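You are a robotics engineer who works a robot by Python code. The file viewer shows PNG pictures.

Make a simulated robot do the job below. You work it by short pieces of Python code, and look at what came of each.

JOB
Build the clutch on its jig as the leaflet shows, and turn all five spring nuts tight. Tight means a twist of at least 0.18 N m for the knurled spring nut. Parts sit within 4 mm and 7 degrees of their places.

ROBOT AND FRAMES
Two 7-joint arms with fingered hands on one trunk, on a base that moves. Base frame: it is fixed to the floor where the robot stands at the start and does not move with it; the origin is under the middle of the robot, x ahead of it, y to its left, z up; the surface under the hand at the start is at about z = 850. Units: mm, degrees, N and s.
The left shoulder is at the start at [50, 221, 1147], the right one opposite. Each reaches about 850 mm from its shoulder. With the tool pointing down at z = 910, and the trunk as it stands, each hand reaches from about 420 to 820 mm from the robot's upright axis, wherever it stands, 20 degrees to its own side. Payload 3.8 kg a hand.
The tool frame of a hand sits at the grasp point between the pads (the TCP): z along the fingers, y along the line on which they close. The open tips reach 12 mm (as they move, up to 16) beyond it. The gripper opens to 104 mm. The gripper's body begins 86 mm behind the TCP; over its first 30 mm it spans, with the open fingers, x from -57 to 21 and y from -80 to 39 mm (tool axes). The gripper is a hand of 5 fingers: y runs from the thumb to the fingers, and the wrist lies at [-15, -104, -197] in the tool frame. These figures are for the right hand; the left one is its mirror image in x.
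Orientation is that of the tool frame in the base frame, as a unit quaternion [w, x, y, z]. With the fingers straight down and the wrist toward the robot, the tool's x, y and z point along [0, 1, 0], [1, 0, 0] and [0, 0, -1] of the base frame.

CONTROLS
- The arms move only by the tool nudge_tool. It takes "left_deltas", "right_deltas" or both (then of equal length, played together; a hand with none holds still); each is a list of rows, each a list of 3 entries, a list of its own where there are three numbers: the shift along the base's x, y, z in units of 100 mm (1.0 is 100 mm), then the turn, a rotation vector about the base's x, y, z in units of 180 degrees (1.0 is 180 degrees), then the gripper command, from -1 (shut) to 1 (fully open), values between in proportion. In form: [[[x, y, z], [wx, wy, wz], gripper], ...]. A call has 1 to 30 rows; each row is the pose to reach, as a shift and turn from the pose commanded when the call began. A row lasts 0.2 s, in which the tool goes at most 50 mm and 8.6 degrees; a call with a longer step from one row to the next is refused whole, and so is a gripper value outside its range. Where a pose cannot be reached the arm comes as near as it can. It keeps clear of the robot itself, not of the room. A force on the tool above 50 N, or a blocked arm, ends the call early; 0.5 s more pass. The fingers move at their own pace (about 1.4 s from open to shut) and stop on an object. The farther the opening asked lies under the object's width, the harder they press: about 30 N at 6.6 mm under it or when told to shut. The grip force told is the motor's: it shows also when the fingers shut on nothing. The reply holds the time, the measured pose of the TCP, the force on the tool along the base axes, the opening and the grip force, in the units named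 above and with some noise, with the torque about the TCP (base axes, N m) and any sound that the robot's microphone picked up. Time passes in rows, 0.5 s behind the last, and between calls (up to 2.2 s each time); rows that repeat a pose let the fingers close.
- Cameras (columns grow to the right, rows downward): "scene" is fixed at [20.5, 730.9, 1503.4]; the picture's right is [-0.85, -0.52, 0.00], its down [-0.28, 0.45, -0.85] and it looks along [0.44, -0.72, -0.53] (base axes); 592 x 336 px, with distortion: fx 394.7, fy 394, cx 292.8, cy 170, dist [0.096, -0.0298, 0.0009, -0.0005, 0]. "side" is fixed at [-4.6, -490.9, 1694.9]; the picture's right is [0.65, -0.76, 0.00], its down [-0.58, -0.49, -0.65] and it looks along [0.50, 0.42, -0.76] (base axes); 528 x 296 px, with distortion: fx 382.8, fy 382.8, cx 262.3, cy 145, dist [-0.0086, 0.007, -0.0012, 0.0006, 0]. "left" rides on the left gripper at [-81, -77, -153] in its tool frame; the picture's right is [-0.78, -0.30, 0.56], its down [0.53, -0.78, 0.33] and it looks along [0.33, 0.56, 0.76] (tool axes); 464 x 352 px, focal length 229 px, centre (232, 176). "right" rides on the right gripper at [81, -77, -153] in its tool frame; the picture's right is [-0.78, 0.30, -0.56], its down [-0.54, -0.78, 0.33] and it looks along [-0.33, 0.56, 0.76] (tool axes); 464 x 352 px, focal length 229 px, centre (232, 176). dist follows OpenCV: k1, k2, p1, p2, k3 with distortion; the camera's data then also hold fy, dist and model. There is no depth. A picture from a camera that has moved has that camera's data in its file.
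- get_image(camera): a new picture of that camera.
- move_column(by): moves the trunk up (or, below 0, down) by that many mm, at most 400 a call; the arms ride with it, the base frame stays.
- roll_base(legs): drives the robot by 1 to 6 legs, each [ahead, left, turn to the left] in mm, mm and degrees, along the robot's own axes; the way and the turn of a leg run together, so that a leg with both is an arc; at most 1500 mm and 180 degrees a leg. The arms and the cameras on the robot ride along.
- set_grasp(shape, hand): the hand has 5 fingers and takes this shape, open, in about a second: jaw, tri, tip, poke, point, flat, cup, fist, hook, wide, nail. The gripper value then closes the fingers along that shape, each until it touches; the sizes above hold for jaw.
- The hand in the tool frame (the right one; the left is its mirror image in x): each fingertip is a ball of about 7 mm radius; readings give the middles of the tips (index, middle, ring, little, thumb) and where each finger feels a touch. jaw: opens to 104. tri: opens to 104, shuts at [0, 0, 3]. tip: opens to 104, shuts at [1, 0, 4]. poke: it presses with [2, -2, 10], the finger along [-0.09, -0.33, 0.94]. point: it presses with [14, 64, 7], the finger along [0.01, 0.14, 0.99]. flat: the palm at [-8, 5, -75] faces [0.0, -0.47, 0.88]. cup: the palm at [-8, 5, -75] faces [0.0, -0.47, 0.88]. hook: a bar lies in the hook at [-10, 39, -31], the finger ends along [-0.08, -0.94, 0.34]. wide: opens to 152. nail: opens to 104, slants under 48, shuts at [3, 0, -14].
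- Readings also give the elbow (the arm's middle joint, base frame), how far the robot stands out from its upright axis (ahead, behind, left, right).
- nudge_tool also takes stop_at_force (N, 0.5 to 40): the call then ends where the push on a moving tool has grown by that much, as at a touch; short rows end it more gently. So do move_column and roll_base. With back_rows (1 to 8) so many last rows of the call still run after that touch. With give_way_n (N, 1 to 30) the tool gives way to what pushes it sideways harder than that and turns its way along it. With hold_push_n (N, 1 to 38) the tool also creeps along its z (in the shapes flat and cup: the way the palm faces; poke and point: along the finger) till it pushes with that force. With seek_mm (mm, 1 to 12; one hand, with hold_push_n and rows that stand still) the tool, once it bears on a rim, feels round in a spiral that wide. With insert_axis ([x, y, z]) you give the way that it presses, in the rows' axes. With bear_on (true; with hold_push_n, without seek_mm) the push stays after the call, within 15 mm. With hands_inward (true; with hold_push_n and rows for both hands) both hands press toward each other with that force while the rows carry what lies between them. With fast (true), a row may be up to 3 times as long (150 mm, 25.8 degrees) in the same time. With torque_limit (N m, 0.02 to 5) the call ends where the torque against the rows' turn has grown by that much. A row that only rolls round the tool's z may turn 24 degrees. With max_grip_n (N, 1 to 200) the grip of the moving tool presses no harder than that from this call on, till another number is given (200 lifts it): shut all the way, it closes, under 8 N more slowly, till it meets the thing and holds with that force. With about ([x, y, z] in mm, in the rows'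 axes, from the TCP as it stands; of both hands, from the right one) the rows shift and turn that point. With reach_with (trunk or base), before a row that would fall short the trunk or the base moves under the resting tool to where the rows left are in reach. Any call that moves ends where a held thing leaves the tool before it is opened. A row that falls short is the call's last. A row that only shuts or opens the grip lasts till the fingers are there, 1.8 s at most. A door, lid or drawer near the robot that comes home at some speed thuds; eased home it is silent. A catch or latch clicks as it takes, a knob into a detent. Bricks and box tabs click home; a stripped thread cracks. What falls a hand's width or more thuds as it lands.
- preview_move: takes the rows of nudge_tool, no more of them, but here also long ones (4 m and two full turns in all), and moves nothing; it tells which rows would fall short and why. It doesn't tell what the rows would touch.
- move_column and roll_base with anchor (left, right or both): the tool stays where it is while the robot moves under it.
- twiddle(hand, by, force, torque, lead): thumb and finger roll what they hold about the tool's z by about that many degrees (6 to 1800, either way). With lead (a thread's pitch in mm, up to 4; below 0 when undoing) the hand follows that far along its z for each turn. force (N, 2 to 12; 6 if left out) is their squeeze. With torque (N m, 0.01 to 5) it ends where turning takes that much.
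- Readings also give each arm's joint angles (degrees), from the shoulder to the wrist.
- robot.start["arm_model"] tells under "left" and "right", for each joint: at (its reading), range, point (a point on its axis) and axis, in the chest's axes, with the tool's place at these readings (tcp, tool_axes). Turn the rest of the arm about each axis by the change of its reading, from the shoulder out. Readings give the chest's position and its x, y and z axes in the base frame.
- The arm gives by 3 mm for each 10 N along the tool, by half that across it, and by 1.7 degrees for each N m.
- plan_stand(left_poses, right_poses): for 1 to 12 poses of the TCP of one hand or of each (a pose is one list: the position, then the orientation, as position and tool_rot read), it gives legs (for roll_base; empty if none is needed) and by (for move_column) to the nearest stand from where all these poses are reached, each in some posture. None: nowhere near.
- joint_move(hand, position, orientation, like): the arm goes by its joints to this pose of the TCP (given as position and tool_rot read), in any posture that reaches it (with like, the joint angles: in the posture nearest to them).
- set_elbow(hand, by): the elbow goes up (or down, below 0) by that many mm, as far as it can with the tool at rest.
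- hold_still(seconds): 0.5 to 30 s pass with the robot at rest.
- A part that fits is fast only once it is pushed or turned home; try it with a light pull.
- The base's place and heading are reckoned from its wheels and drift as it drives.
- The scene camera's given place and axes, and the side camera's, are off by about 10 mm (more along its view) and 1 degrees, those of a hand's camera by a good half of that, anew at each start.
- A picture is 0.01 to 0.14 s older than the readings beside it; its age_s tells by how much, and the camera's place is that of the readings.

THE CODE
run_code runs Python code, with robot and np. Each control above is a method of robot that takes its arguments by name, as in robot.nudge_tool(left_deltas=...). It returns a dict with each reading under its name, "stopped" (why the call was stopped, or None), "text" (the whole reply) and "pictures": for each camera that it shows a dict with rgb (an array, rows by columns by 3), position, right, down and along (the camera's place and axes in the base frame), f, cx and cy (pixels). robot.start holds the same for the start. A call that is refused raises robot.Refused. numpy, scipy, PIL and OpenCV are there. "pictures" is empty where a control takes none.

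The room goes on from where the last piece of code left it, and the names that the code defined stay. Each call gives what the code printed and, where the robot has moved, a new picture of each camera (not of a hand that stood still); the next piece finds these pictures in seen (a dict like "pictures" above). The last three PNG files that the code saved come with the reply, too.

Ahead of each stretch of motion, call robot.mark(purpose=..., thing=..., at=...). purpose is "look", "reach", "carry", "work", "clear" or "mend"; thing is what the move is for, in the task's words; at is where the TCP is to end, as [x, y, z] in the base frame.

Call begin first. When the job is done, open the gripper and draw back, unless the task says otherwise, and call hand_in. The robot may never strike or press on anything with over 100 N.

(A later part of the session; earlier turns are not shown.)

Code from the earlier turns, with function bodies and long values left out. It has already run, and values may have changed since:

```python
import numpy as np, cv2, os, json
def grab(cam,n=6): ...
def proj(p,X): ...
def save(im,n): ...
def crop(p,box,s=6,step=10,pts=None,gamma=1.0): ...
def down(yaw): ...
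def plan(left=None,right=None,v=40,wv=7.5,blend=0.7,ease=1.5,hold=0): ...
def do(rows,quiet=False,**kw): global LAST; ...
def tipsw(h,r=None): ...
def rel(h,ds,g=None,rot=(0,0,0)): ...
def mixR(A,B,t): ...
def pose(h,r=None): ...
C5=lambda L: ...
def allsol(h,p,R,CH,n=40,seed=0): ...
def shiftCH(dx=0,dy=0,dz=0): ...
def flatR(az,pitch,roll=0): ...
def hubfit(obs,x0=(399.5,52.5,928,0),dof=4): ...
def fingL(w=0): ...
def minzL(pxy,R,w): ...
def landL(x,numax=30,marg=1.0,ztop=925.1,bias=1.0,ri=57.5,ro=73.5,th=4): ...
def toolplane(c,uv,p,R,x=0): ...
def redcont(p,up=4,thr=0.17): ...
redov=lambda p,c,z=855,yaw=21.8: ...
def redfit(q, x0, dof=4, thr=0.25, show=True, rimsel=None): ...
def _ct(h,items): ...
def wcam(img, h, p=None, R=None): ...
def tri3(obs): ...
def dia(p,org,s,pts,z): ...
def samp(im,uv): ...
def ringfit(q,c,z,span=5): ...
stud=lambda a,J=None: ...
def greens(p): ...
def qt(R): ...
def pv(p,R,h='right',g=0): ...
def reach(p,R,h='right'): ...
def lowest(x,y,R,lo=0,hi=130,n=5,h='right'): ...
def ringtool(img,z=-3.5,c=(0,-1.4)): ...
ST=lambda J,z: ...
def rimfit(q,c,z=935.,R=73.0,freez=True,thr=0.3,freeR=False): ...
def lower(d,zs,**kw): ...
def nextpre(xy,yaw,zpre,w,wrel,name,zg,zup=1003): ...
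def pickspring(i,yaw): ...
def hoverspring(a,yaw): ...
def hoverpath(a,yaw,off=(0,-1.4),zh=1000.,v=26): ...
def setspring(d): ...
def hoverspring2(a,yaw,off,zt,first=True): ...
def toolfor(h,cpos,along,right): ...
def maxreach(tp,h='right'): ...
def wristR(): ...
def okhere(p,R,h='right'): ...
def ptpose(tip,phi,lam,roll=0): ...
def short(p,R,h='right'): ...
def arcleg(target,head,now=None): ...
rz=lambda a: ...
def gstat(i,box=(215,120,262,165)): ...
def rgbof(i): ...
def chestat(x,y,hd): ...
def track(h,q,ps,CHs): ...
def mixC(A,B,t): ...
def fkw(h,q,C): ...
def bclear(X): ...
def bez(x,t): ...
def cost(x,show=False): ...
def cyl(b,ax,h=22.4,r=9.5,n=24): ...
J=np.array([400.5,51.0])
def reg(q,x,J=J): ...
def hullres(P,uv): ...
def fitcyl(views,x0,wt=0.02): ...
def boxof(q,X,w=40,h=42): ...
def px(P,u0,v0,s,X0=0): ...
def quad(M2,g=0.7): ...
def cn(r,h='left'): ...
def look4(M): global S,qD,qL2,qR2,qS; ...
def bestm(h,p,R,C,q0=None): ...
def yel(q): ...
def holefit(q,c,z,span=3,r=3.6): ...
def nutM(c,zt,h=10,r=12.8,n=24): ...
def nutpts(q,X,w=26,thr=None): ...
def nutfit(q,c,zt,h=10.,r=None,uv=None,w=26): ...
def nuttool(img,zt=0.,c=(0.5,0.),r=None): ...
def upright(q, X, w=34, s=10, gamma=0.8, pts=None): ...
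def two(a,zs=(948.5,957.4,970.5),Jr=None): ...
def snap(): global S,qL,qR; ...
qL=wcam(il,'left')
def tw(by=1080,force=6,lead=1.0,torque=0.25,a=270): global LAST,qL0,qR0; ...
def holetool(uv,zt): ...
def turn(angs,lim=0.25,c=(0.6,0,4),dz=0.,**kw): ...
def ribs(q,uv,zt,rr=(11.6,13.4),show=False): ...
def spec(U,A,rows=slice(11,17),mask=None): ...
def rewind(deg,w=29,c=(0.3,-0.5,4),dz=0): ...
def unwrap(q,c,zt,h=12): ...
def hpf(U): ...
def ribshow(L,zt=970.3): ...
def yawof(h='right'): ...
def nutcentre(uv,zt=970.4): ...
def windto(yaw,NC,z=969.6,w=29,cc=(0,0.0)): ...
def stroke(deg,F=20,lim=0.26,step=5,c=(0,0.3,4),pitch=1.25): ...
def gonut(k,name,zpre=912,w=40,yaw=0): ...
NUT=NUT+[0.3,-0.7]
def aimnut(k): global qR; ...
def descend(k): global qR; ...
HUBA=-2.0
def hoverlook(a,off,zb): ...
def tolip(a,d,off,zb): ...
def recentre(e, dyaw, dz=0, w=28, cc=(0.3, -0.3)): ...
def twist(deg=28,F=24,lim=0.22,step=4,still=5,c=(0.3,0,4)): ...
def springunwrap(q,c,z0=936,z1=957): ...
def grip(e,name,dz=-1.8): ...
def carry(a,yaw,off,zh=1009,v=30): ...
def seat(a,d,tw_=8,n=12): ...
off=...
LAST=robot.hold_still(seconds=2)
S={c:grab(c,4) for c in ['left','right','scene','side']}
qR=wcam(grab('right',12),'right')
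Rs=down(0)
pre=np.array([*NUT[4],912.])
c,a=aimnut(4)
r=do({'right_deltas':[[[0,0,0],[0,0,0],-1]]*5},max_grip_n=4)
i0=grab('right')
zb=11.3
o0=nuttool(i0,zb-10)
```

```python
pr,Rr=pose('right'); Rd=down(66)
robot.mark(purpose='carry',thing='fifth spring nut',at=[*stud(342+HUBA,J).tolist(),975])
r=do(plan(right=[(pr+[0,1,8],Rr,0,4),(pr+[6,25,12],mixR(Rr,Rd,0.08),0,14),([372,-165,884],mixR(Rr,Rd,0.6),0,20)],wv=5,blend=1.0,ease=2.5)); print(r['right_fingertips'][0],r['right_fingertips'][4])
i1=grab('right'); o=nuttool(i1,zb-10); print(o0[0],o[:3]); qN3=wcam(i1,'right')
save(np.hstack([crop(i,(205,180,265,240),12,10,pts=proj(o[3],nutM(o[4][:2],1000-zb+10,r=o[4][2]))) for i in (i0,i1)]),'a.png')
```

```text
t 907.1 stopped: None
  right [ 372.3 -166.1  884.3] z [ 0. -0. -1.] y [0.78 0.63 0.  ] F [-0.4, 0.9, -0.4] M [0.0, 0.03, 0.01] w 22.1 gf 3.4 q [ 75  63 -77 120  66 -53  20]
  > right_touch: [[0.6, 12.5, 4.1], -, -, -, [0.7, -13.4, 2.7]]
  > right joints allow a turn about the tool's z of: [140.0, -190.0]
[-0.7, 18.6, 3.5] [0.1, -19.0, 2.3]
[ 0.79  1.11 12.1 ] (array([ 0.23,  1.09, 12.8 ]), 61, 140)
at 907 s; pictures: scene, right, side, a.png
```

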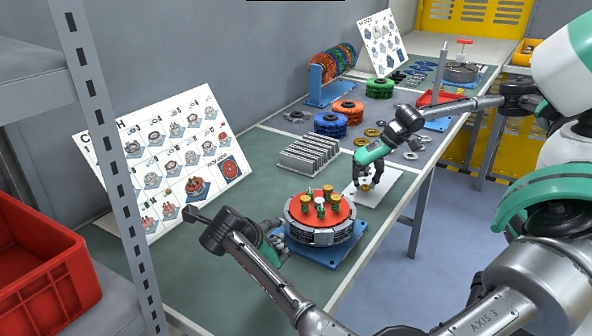

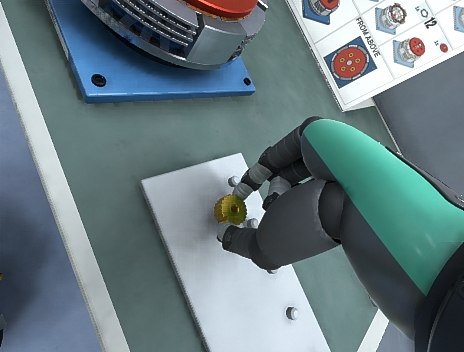

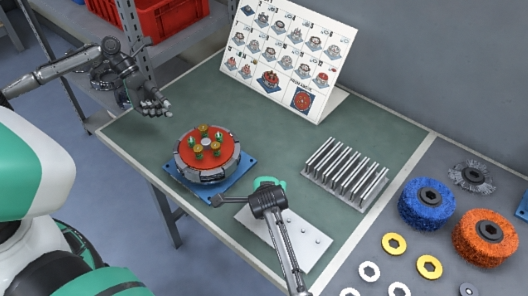

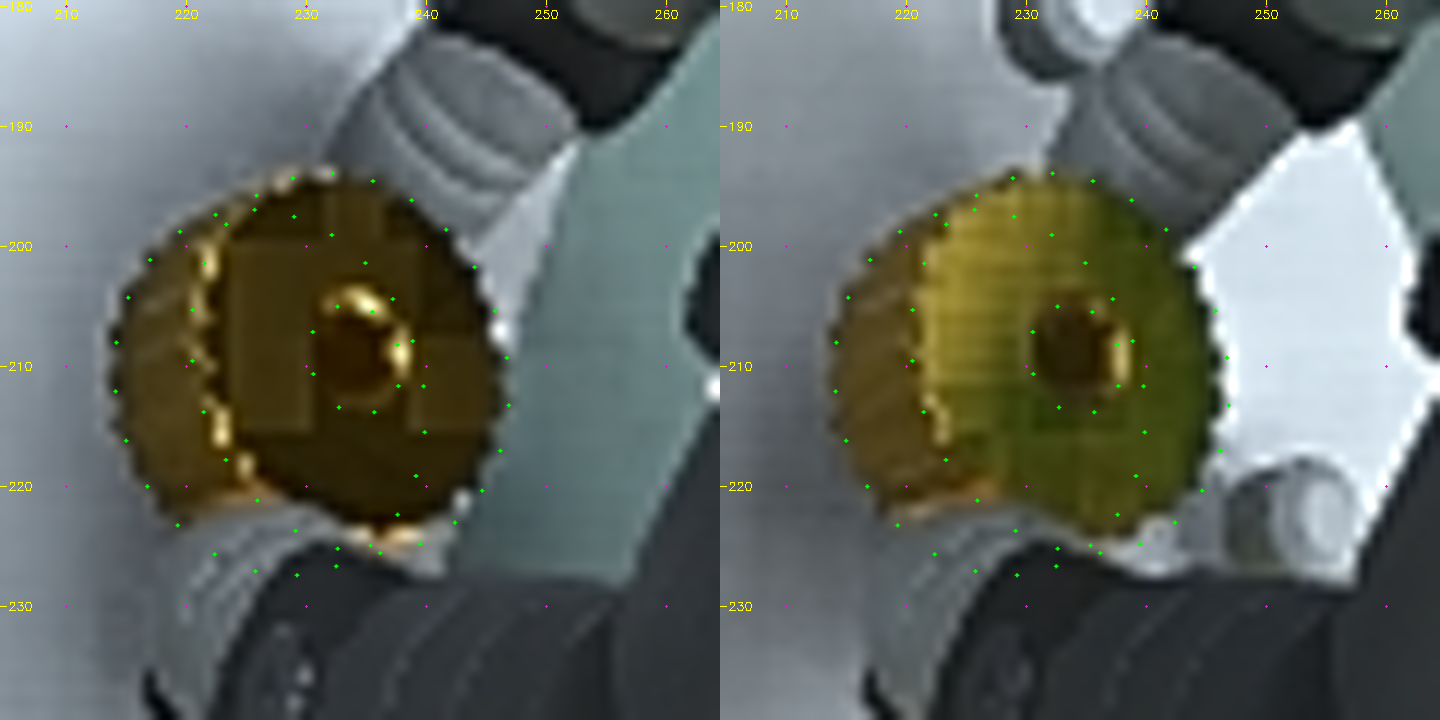

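```python
import inspect
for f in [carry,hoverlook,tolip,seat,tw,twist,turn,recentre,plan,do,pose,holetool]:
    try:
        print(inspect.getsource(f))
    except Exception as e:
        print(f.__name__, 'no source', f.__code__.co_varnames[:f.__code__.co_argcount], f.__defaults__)
print(pose('right'), off, zb, o0)
print(LAST['text'])
```

```text
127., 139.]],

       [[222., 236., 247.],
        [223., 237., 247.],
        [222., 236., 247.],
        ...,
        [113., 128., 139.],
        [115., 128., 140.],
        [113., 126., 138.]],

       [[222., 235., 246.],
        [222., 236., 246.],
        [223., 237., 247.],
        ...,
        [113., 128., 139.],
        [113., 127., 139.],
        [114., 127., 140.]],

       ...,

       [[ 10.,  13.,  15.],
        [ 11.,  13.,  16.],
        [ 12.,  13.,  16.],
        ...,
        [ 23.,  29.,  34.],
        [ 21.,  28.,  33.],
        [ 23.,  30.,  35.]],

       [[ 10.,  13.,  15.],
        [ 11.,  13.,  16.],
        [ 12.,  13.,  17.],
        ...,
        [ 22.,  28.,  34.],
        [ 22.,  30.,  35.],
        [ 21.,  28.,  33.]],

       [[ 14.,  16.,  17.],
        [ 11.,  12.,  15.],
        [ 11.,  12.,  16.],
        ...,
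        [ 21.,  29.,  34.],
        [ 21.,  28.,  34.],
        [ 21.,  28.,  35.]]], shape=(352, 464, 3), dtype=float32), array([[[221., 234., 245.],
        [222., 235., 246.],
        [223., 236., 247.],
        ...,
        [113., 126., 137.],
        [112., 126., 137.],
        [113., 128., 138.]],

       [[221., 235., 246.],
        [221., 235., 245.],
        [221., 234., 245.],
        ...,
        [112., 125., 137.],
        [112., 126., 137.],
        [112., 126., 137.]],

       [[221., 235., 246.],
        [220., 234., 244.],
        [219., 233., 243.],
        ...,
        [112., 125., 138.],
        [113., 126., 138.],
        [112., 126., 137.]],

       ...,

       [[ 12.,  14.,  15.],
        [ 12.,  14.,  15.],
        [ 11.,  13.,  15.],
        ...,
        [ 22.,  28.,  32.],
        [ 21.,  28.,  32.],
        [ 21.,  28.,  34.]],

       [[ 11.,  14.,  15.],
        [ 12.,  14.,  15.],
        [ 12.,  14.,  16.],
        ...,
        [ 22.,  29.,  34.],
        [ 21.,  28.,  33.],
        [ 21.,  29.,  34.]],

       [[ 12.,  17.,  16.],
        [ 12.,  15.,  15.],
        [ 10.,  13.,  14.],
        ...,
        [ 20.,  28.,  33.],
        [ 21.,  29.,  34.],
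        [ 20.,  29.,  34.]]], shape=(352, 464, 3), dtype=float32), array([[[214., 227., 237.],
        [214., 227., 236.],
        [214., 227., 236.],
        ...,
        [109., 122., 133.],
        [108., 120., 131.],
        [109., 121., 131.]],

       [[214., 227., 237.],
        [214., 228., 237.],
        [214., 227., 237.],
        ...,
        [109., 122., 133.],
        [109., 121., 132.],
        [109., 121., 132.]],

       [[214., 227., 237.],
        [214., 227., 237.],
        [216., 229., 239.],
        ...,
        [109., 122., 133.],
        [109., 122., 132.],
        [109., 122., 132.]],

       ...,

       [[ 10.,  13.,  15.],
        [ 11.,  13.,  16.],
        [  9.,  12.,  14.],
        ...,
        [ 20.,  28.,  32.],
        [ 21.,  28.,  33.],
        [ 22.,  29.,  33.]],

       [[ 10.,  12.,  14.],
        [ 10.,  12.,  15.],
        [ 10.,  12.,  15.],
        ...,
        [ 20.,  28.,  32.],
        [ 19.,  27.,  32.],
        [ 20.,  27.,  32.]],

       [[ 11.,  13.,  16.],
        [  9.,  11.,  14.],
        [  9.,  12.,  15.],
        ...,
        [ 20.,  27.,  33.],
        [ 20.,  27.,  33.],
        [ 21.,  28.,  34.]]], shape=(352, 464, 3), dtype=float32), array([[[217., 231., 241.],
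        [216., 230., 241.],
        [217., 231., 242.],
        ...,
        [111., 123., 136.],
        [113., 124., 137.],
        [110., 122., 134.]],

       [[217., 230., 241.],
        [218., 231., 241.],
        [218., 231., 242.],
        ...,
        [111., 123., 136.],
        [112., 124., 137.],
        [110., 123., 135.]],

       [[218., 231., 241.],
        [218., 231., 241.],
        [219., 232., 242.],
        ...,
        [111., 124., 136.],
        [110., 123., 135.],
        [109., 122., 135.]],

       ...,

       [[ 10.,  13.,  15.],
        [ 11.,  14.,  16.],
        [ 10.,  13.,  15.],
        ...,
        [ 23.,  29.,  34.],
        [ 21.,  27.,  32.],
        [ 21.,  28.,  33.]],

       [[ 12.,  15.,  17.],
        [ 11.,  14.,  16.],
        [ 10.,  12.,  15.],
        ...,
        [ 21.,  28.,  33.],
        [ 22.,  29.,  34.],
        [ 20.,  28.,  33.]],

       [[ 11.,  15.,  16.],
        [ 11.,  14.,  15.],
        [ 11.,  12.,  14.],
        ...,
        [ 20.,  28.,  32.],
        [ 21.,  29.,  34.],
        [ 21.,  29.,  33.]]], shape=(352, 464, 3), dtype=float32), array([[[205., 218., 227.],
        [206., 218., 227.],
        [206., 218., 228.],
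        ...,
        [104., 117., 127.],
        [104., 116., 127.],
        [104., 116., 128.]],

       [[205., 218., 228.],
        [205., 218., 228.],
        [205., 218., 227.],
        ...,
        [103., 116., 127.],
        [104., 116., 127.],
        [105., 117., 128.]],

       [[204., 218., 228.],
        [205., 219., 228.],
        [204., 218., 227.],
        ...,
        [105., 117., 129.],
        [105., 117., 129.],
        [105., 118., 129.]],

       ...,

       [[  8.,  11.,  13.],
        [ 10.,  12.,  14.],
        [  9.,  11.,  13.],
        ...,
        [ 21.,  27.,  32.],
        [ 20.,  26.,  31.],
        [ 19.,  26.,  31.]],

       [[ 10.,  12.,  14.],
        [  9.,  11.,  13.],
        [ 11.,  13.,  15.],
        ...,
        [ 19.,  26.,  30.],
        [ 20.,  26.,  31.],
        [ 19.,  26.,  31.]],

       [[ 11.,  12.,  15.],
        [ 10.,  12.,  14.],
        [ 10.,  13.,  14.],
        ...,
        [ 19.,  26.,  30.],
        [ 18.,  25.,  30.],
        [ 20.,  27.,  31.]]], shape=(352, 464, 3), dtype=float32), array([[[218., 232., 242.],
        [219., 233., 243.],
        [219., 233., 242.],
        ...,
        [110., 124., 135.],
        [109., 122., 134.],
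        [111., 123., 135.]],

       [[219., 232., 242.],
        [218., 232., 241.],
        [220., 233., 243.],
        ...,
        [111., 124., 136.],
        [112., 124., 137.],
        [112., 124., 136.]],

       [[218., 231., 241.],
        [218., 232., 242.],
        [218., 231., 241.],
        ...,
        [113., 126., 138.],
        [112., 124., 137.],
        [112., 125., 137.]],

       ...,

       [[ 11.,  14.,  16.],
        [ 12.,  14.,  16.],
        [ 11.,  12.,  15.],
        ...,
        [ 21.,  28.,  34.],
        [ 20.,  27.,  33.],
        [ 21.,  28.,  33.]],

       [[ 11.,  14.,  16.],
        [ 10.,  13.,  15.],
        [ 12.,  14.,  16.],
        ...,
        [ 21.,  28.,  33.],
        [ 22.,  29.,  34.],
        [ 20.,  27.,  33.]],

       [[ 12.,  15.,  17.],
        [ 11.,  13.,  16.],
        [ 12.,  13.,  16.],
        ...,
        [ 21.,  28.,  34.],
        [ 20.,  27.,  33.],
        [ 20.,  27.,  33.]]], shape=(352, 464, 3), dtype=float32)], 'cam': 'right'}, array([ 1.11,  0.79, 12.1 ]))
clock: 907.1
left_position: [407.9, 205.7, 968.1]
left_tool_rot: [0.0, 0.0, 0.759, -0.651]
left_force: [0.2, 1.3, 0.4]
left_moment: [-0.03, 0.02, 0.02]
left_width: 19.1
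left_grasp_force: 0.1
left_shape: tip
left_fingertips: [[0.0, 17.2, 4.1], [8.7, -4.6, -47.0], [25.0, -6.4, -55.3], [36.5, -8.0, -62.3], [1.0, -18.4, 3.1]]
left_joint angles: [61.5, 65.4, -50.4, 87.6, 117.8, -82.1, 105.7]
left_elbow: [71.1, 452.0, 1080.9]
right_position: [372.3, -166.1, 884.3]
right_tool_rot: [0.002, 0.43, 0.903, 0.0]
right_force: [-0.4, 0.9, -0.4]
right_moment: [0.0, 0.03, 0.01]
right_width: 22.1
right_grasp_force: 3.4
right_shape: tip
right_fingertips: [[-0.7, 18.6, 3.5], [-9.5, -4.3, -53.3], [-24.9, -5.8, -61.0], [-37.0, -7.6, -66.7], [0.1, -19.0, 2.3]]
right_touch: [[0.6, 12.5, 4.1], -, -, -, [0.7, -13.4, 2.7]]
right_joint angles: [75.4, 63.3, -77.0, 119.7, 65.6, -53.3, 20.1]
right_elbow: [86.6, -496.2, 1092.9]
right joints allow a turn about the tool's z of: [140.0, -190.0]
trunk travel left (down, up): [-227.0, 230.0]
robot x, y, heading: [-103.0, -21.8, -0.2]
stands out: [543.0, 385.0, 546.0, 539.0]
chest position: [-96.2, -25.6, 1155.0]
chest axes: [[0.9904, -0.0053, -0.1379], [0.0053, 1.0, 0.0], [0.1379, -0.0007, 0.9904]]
at 907 s; pictures: none, as the robot has not moved
```

```python
import io
off=np.array([0.79,1.11]); zb=11.3
r=carry(342,68,off,v=21)
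print(r['right_width'],r['right_touch'])
d,Jr=hoverlook(342,off,zb)
```

```text
[17] ['every row is in reach']
t 910.7 stopped: None
  right [ 436.7   37.9 1009.9] z [-0.  0. -1.] y [ 0.37  0.93 -0.  ] F [-0.2, 0.7, -0.1] M [-0.03, -0.01, 0.01] w 22.4 gf 3.0 q [ 92  21 -72  82  88 -68  -9]
  > right_touch: [[1.2, 11.5, 4.1], -, -, -, [1.4, -12.7, 3.1]]
  > right joints allow a turn about the tool's z of: [150.0, -60.0]
22.4 [[1.2, 11.5, 4.1], None, None, None, [1.4, -12.7, 3.1]]
hub [401.3  51.8] 322 0.53 shift [ 0.5 -0.2] tip px [[211.2 217.8]]
at 911 s; pictures: scene, right, side, a.png
```

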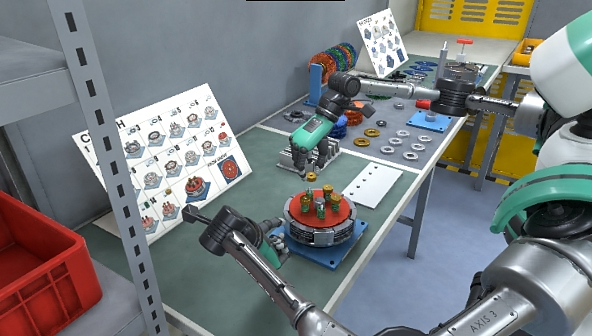

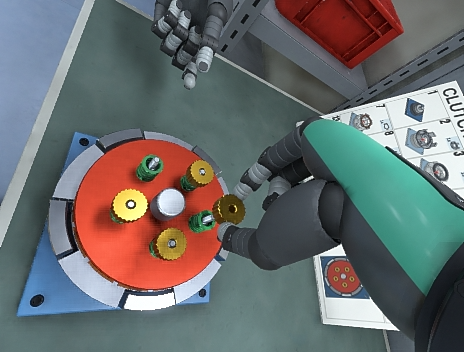

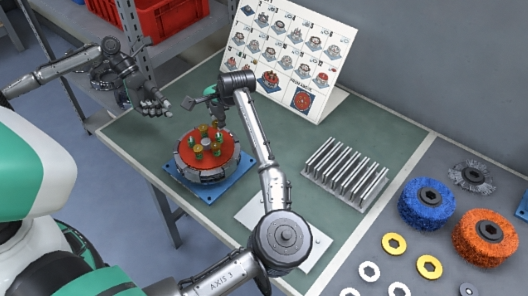

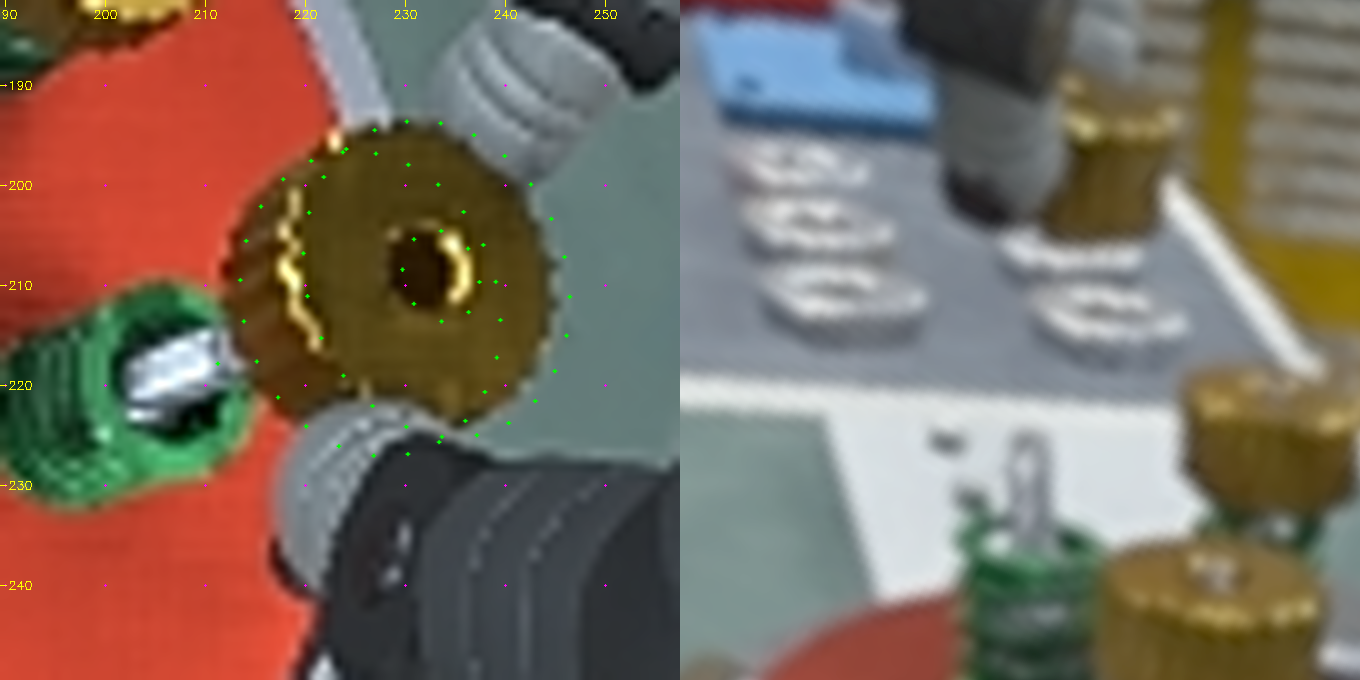

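```python
o=nuttool(S['right'],zt=0.)
print(o[0],o[1],o[2]); print('holetool',holetool((232.5,208.3),-0.7),holetool((232.5,208.3),0.5))
pr,Rr=pose('right')
c=pr[:2]+Rr[:2,:2]@o[0][:2]
save(np.hstack([crop(qR,(200,180,260,240),11,10,pts=proj(o[3],nutM(o[4][:2],1000,r=o[4][2])),gamma=0.7),upright(qL,[*c,pr[2]-6],w=22,s=15,pts=nutM(c,pr[2]+0.7,12,r=12.1)[::3])]),'a.png')
print(o0[0], LAST['right_fingertips'])
```

```text
[ 2.32  0.19 11.67] 106 203
holetool [ 1.83 -0.76] [ 1.23 -0.12]
[ 0.79  1.11 12.1 ] [[0.3, 17.0, 4.5], [-9.5, -4.3, -53.3], [-24.9, -5.8, -61.0], [-37.0, -7.6, -66.7], [0.1, -19.0, 2.3]]
at 911 s; pictures: a.png
```

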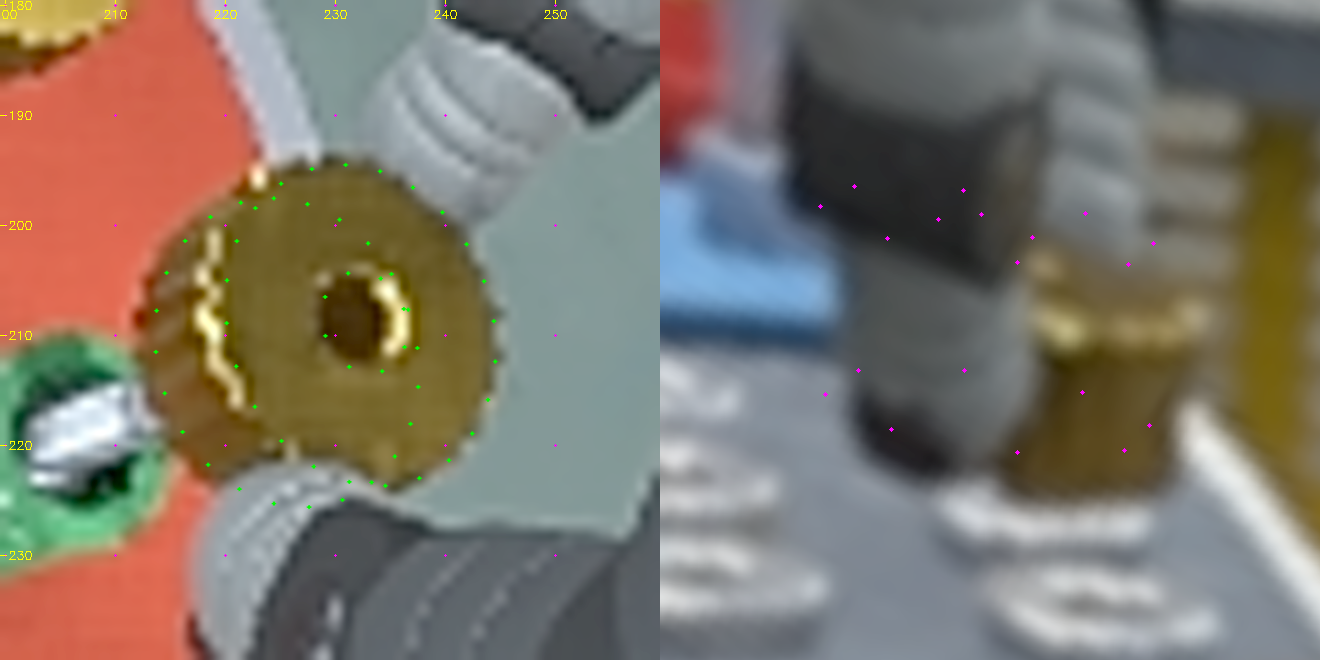

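```python
P=np.array([[*stud(342+HUBA,Jr),z] for z in (948.5,957.4,970.5)]+[[*stud(54+HUBA,Jr),970.5],[*stud(270+HUBA,Jr),970.5]])
tp=tipsw('right'); print(np.round(tp,1))
X=[*stud(342,J),985]
im=upright(qL,X,w=34,s=12,pts=np.vstack([P,tp[[0,4]]]))
im2=upright(qL,X,w=34,s=12,pts=nutM(pr[:2]+Rr[:2,:2]@[1.8,-0.5],pr[2]+0.7,12,r=12.1)[::2])
save(np.hstack([im,im2]),'a.png'); print(qL['position'],np.linalg.norm(qL['position']-X))
```

```text
[[ 442.7   53.8 1005.4]
 [ 444.1   30.4 1063.2]
 [ 457.9   23.3 1070.8]
 [ 468.5   17.1 1076.5]
 [ 429.6   20.3 1007.6]]
[ 483.19  338.11 1062.44] 312.0375491647724
at 911 s; pictures: a.png
```

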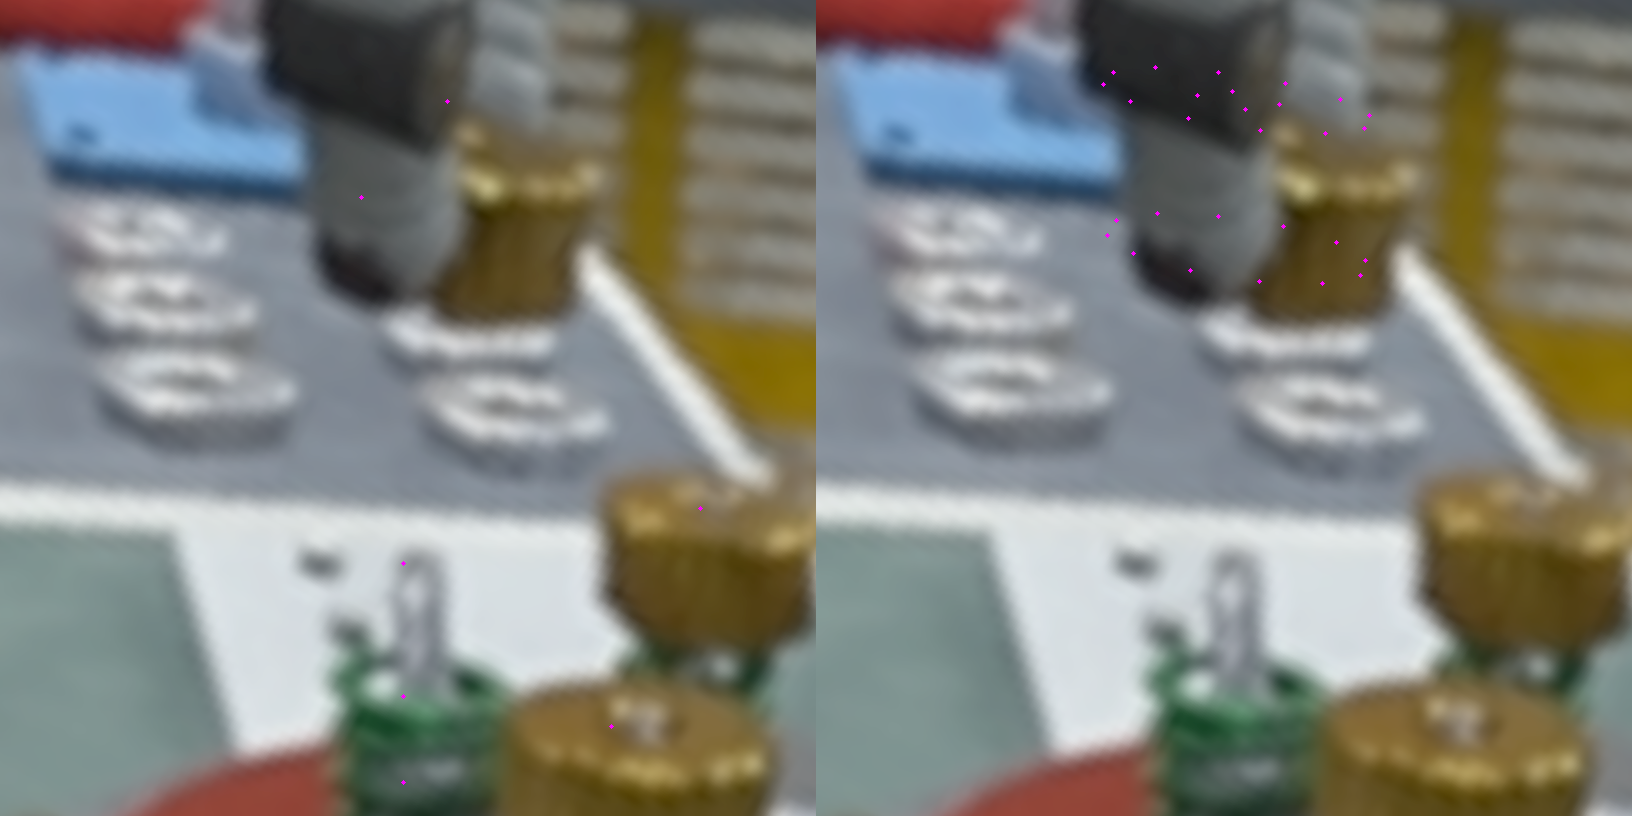

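```python
off=np.array([1.4,-0.2]); zb=12.2
d=stud(342+HUBA,Jr)-(pr[:2]+Rr[:2,:2]@off+Rr[:2,2]*12); print(d)
d2=tolip(342,d,off,zb)
```

```text
[1.54 0.81]
t 912.0 stopped: None
  right [436.5  37.6 984.4] z [-0.  0. -1.] y [ 0.37  0.93 -0.  ] F [-0.3, 0.1, -1.1] M [-0.01, 0.01, -0.03] w 22.4 gf 3.2 q [ 90  21 -74  83  88 -65 -10]
  > right_touch: [[1.0, 11.9, 3.9], -, -, -, [1.0, -12.7, 2.9]]
  > right joints allow a turn about the tool's z of: [150.0, -60.0]
rest [-0.08  0.86]
at 912 s; pictures: scene, right, side, a.png
```

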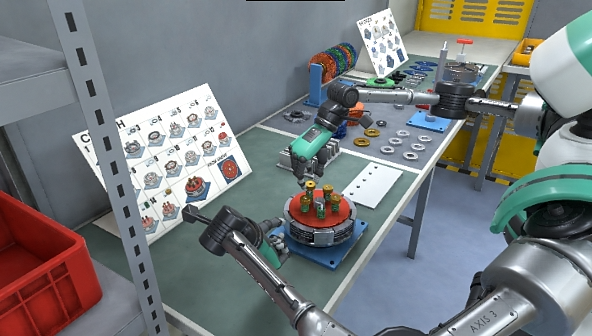

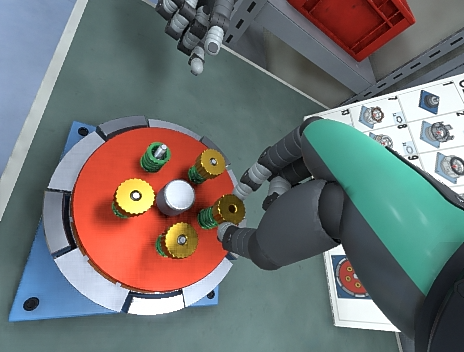

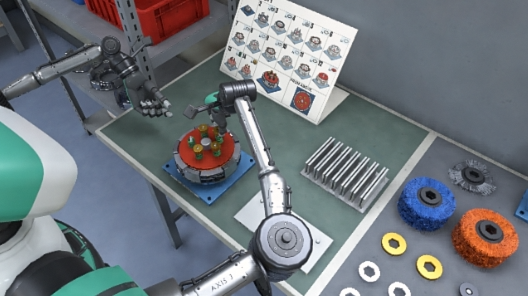

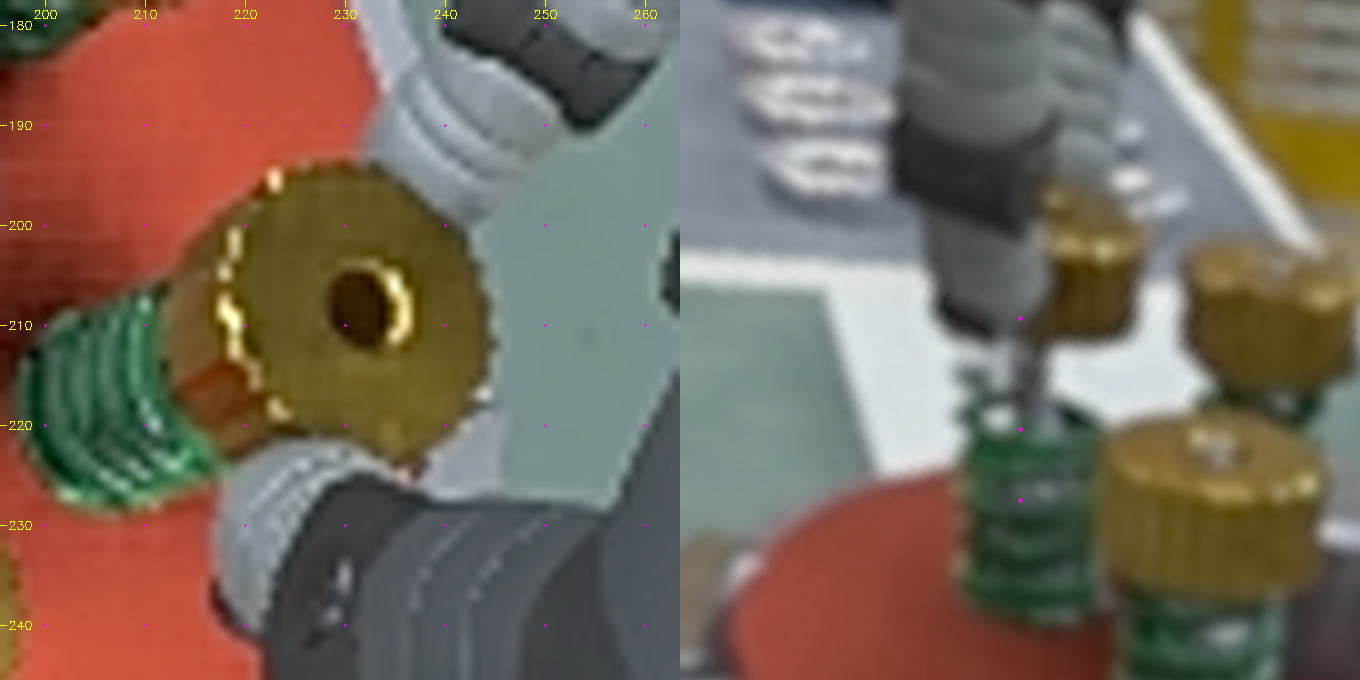

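```python
r=seat(342,[0.6,0.7],6)
```

```text
t 915.0 stopped: None
  right [437.2  37.2 975.4] z [-0.  0. -1.] y [0.46 0.89 0.  ] F [1.1, 0.1, 2.6] M [0.03, 0.0, 0.03] w 21.7 gf 6.3 q [ 90  22 -76  85  83 -63  -2]
  > left_mean force: [-0.11, 0.22, -0.06]
  > right_mean force: [1.54, -0.38, 2.14]
  > right_touch: [[0.3, 11.3, 4.8], -, -, -, [1.3, -12.9, 3.1]]
  > right joints allow a turn about the tool's z of: [150.0, -70.0]
[0.3, 17.0, 4.5] [-0.2, -18.0, 2.6]
at 915 s; pictures: scene, right, side, a.png
```

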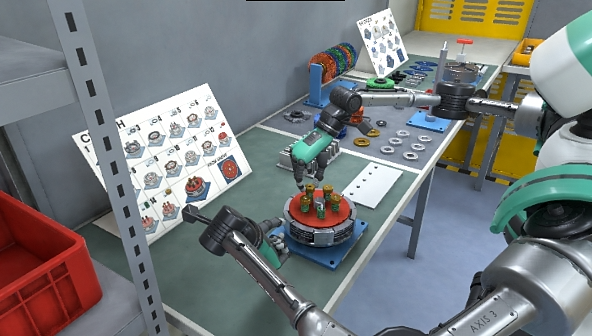

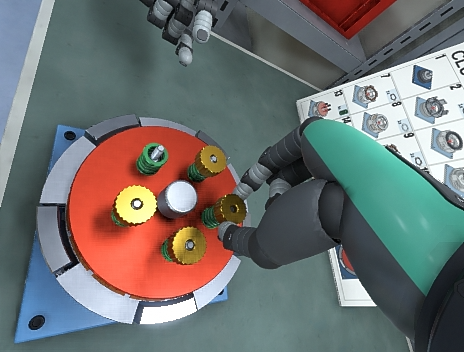

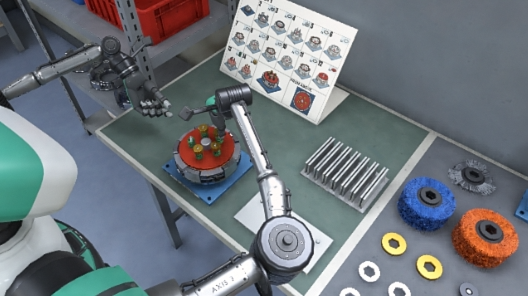

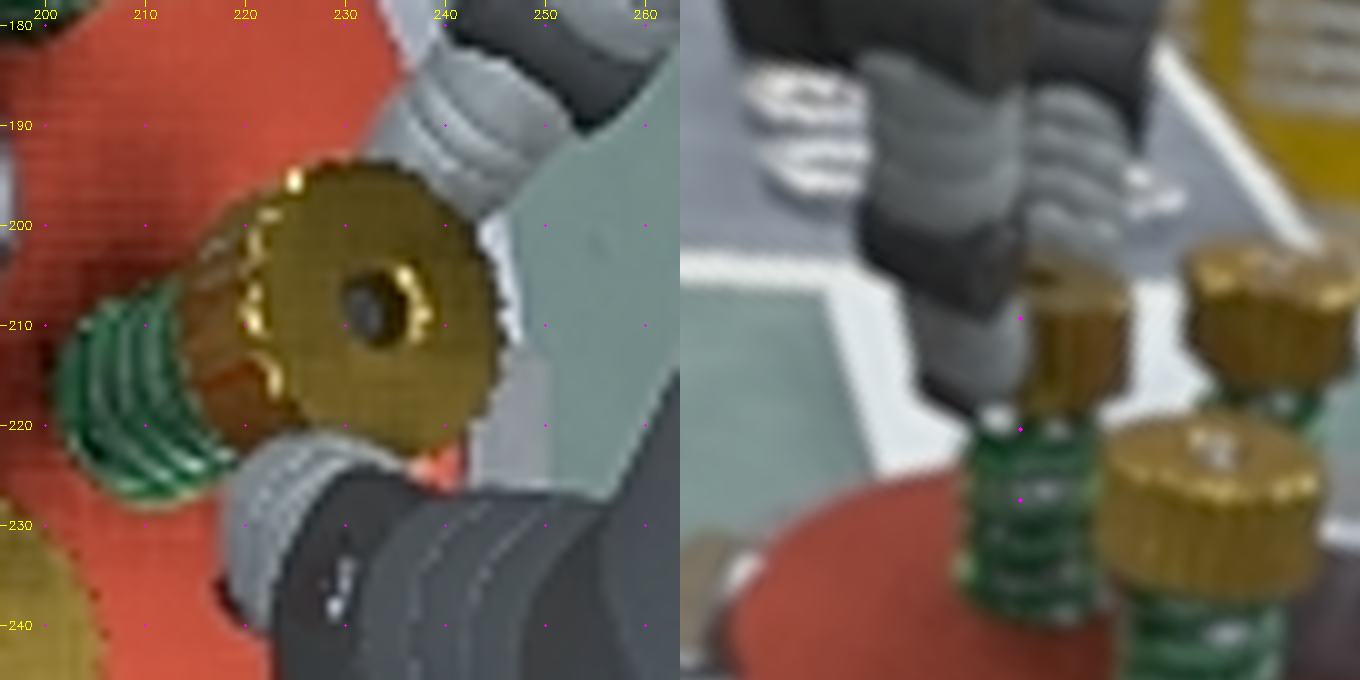

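```python
robot.mark(purpose='work',thing='spring nut',at=[437.2,37.2,970])
r=tw(by=900,force=7,lead=1.7,torque=0.07,a=342)
```

```text
['clock: 960.7', 'right_position: [437.8, 37.9, 970.0]', 'right_tool_rot: [-0.003, 0.238, 0.971, 0.001]', 'right_force: [0.3, 0.2, -1.0]', 'right_moment: [0.02, -0.03, 0.0]', 'right_width: 27.8', 'right_grasp_force: 0.0', 'right_joint angles: [89.7, 22.2, -75.9, 85.2, 82.5, -63.1, -1.6]', 'fingers rolled: 902.0', 'strokes: 23'] [8.3, 20.5, 3.3] [-7.3, -21.0, 2.7] 145
at 961 s; pictures: scene, right, side, a.png
```

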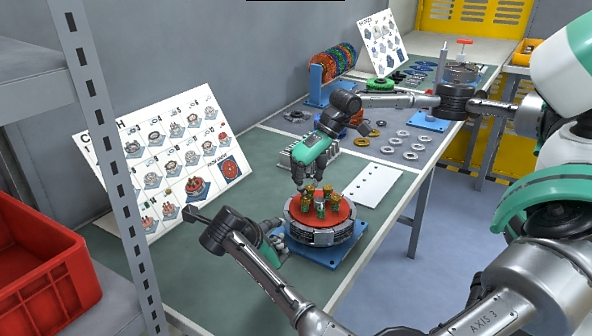

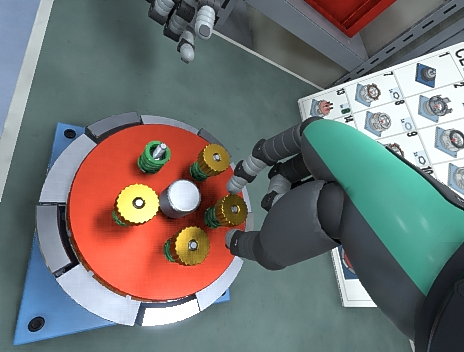

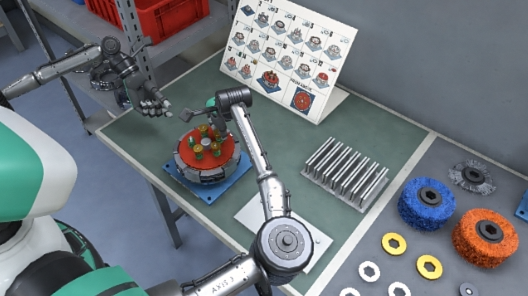

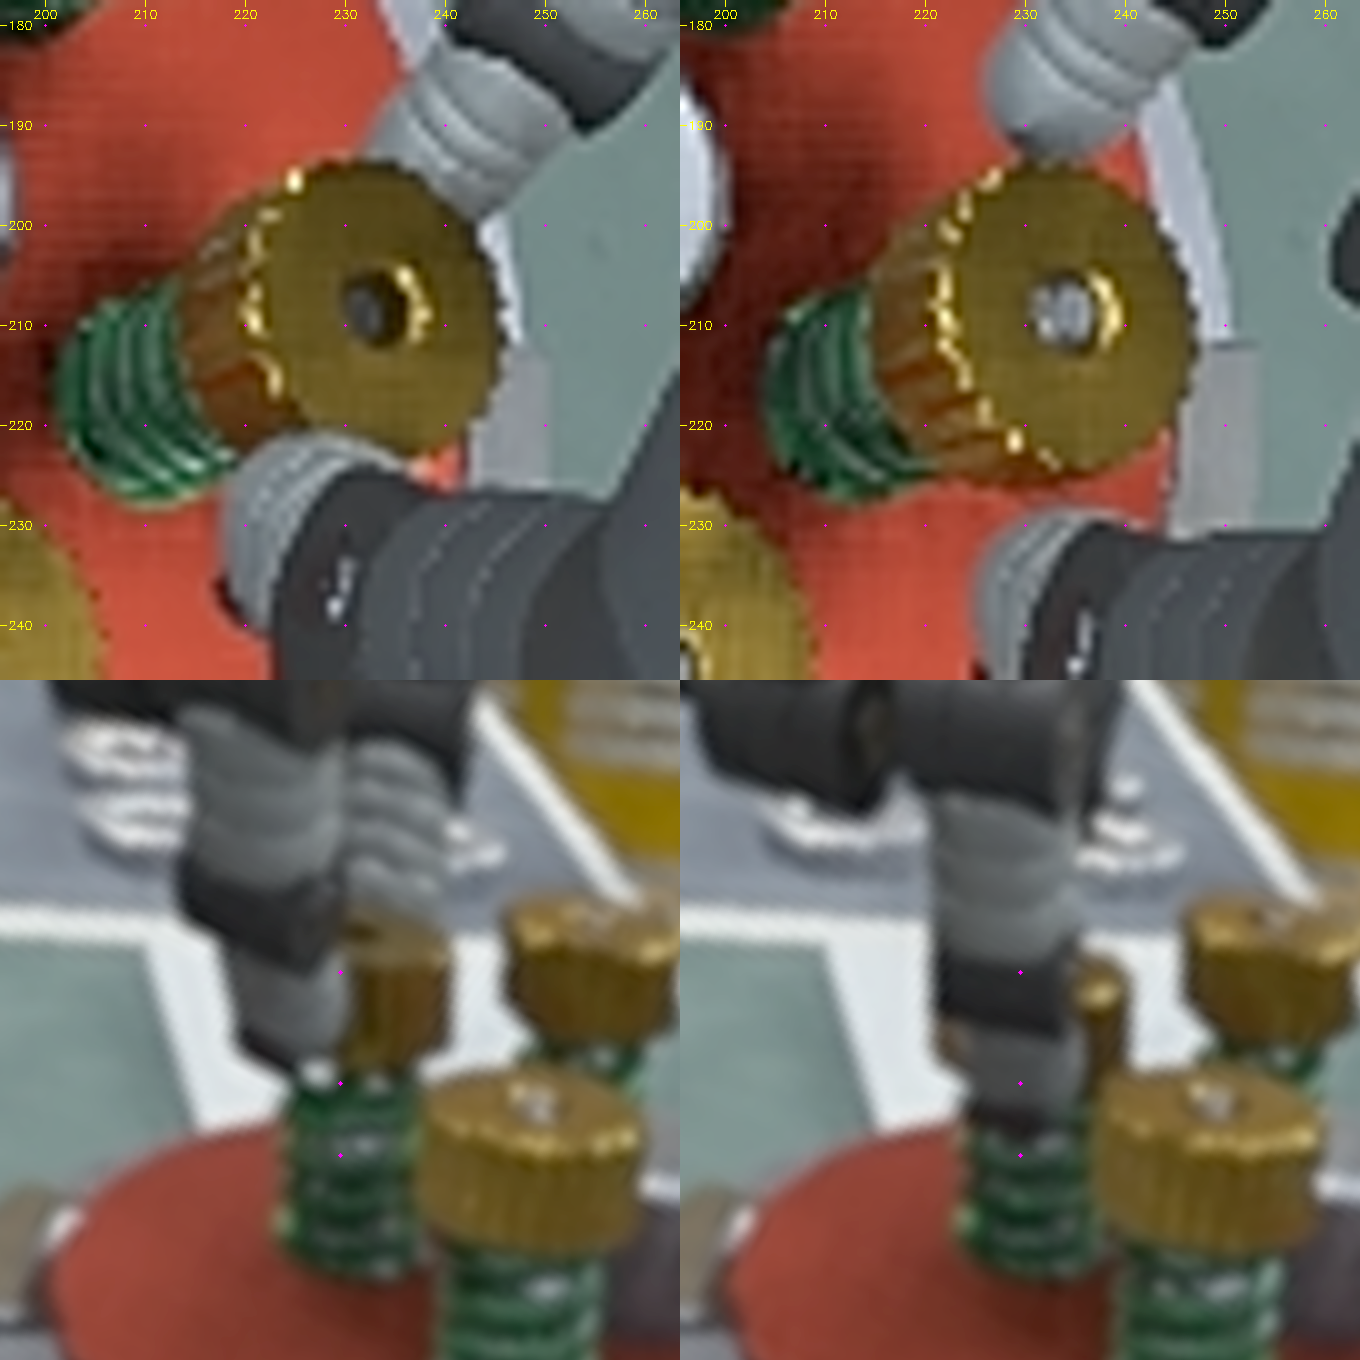

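```python
r=tw(by=450,force=12,lead=0.8,torque=0.07,a=342)
```

```text
['clock: 973.8', 'right_position: [437.5, 38.0, 969.6]', 'right_tool_rot: [-0.003, 0.238, 0.971, 0.001]', 'right_force: [-0.1, 0.2, 0.4]', 'right_mean force: [-0.19, -0.75, -0.04]', 'right_moment: [-0.01, -0.05, 0.01]', 'right_width: 31.2', 'right_grasp_force: 0.1', 'right_joint angles: [89.6, 22.2, -75.9, 85.2, 82.5, -63.0, -1.6]', 'fingers rolled: 211.0', 'strokes: 5', 'stopped: the twist at the wrist rose to the torque asked for'] [0.4, 22.5, 4.3] [0.8, -22.8, 2.6] 41
at 974 s; pictures: scene, right, side, a.png
```

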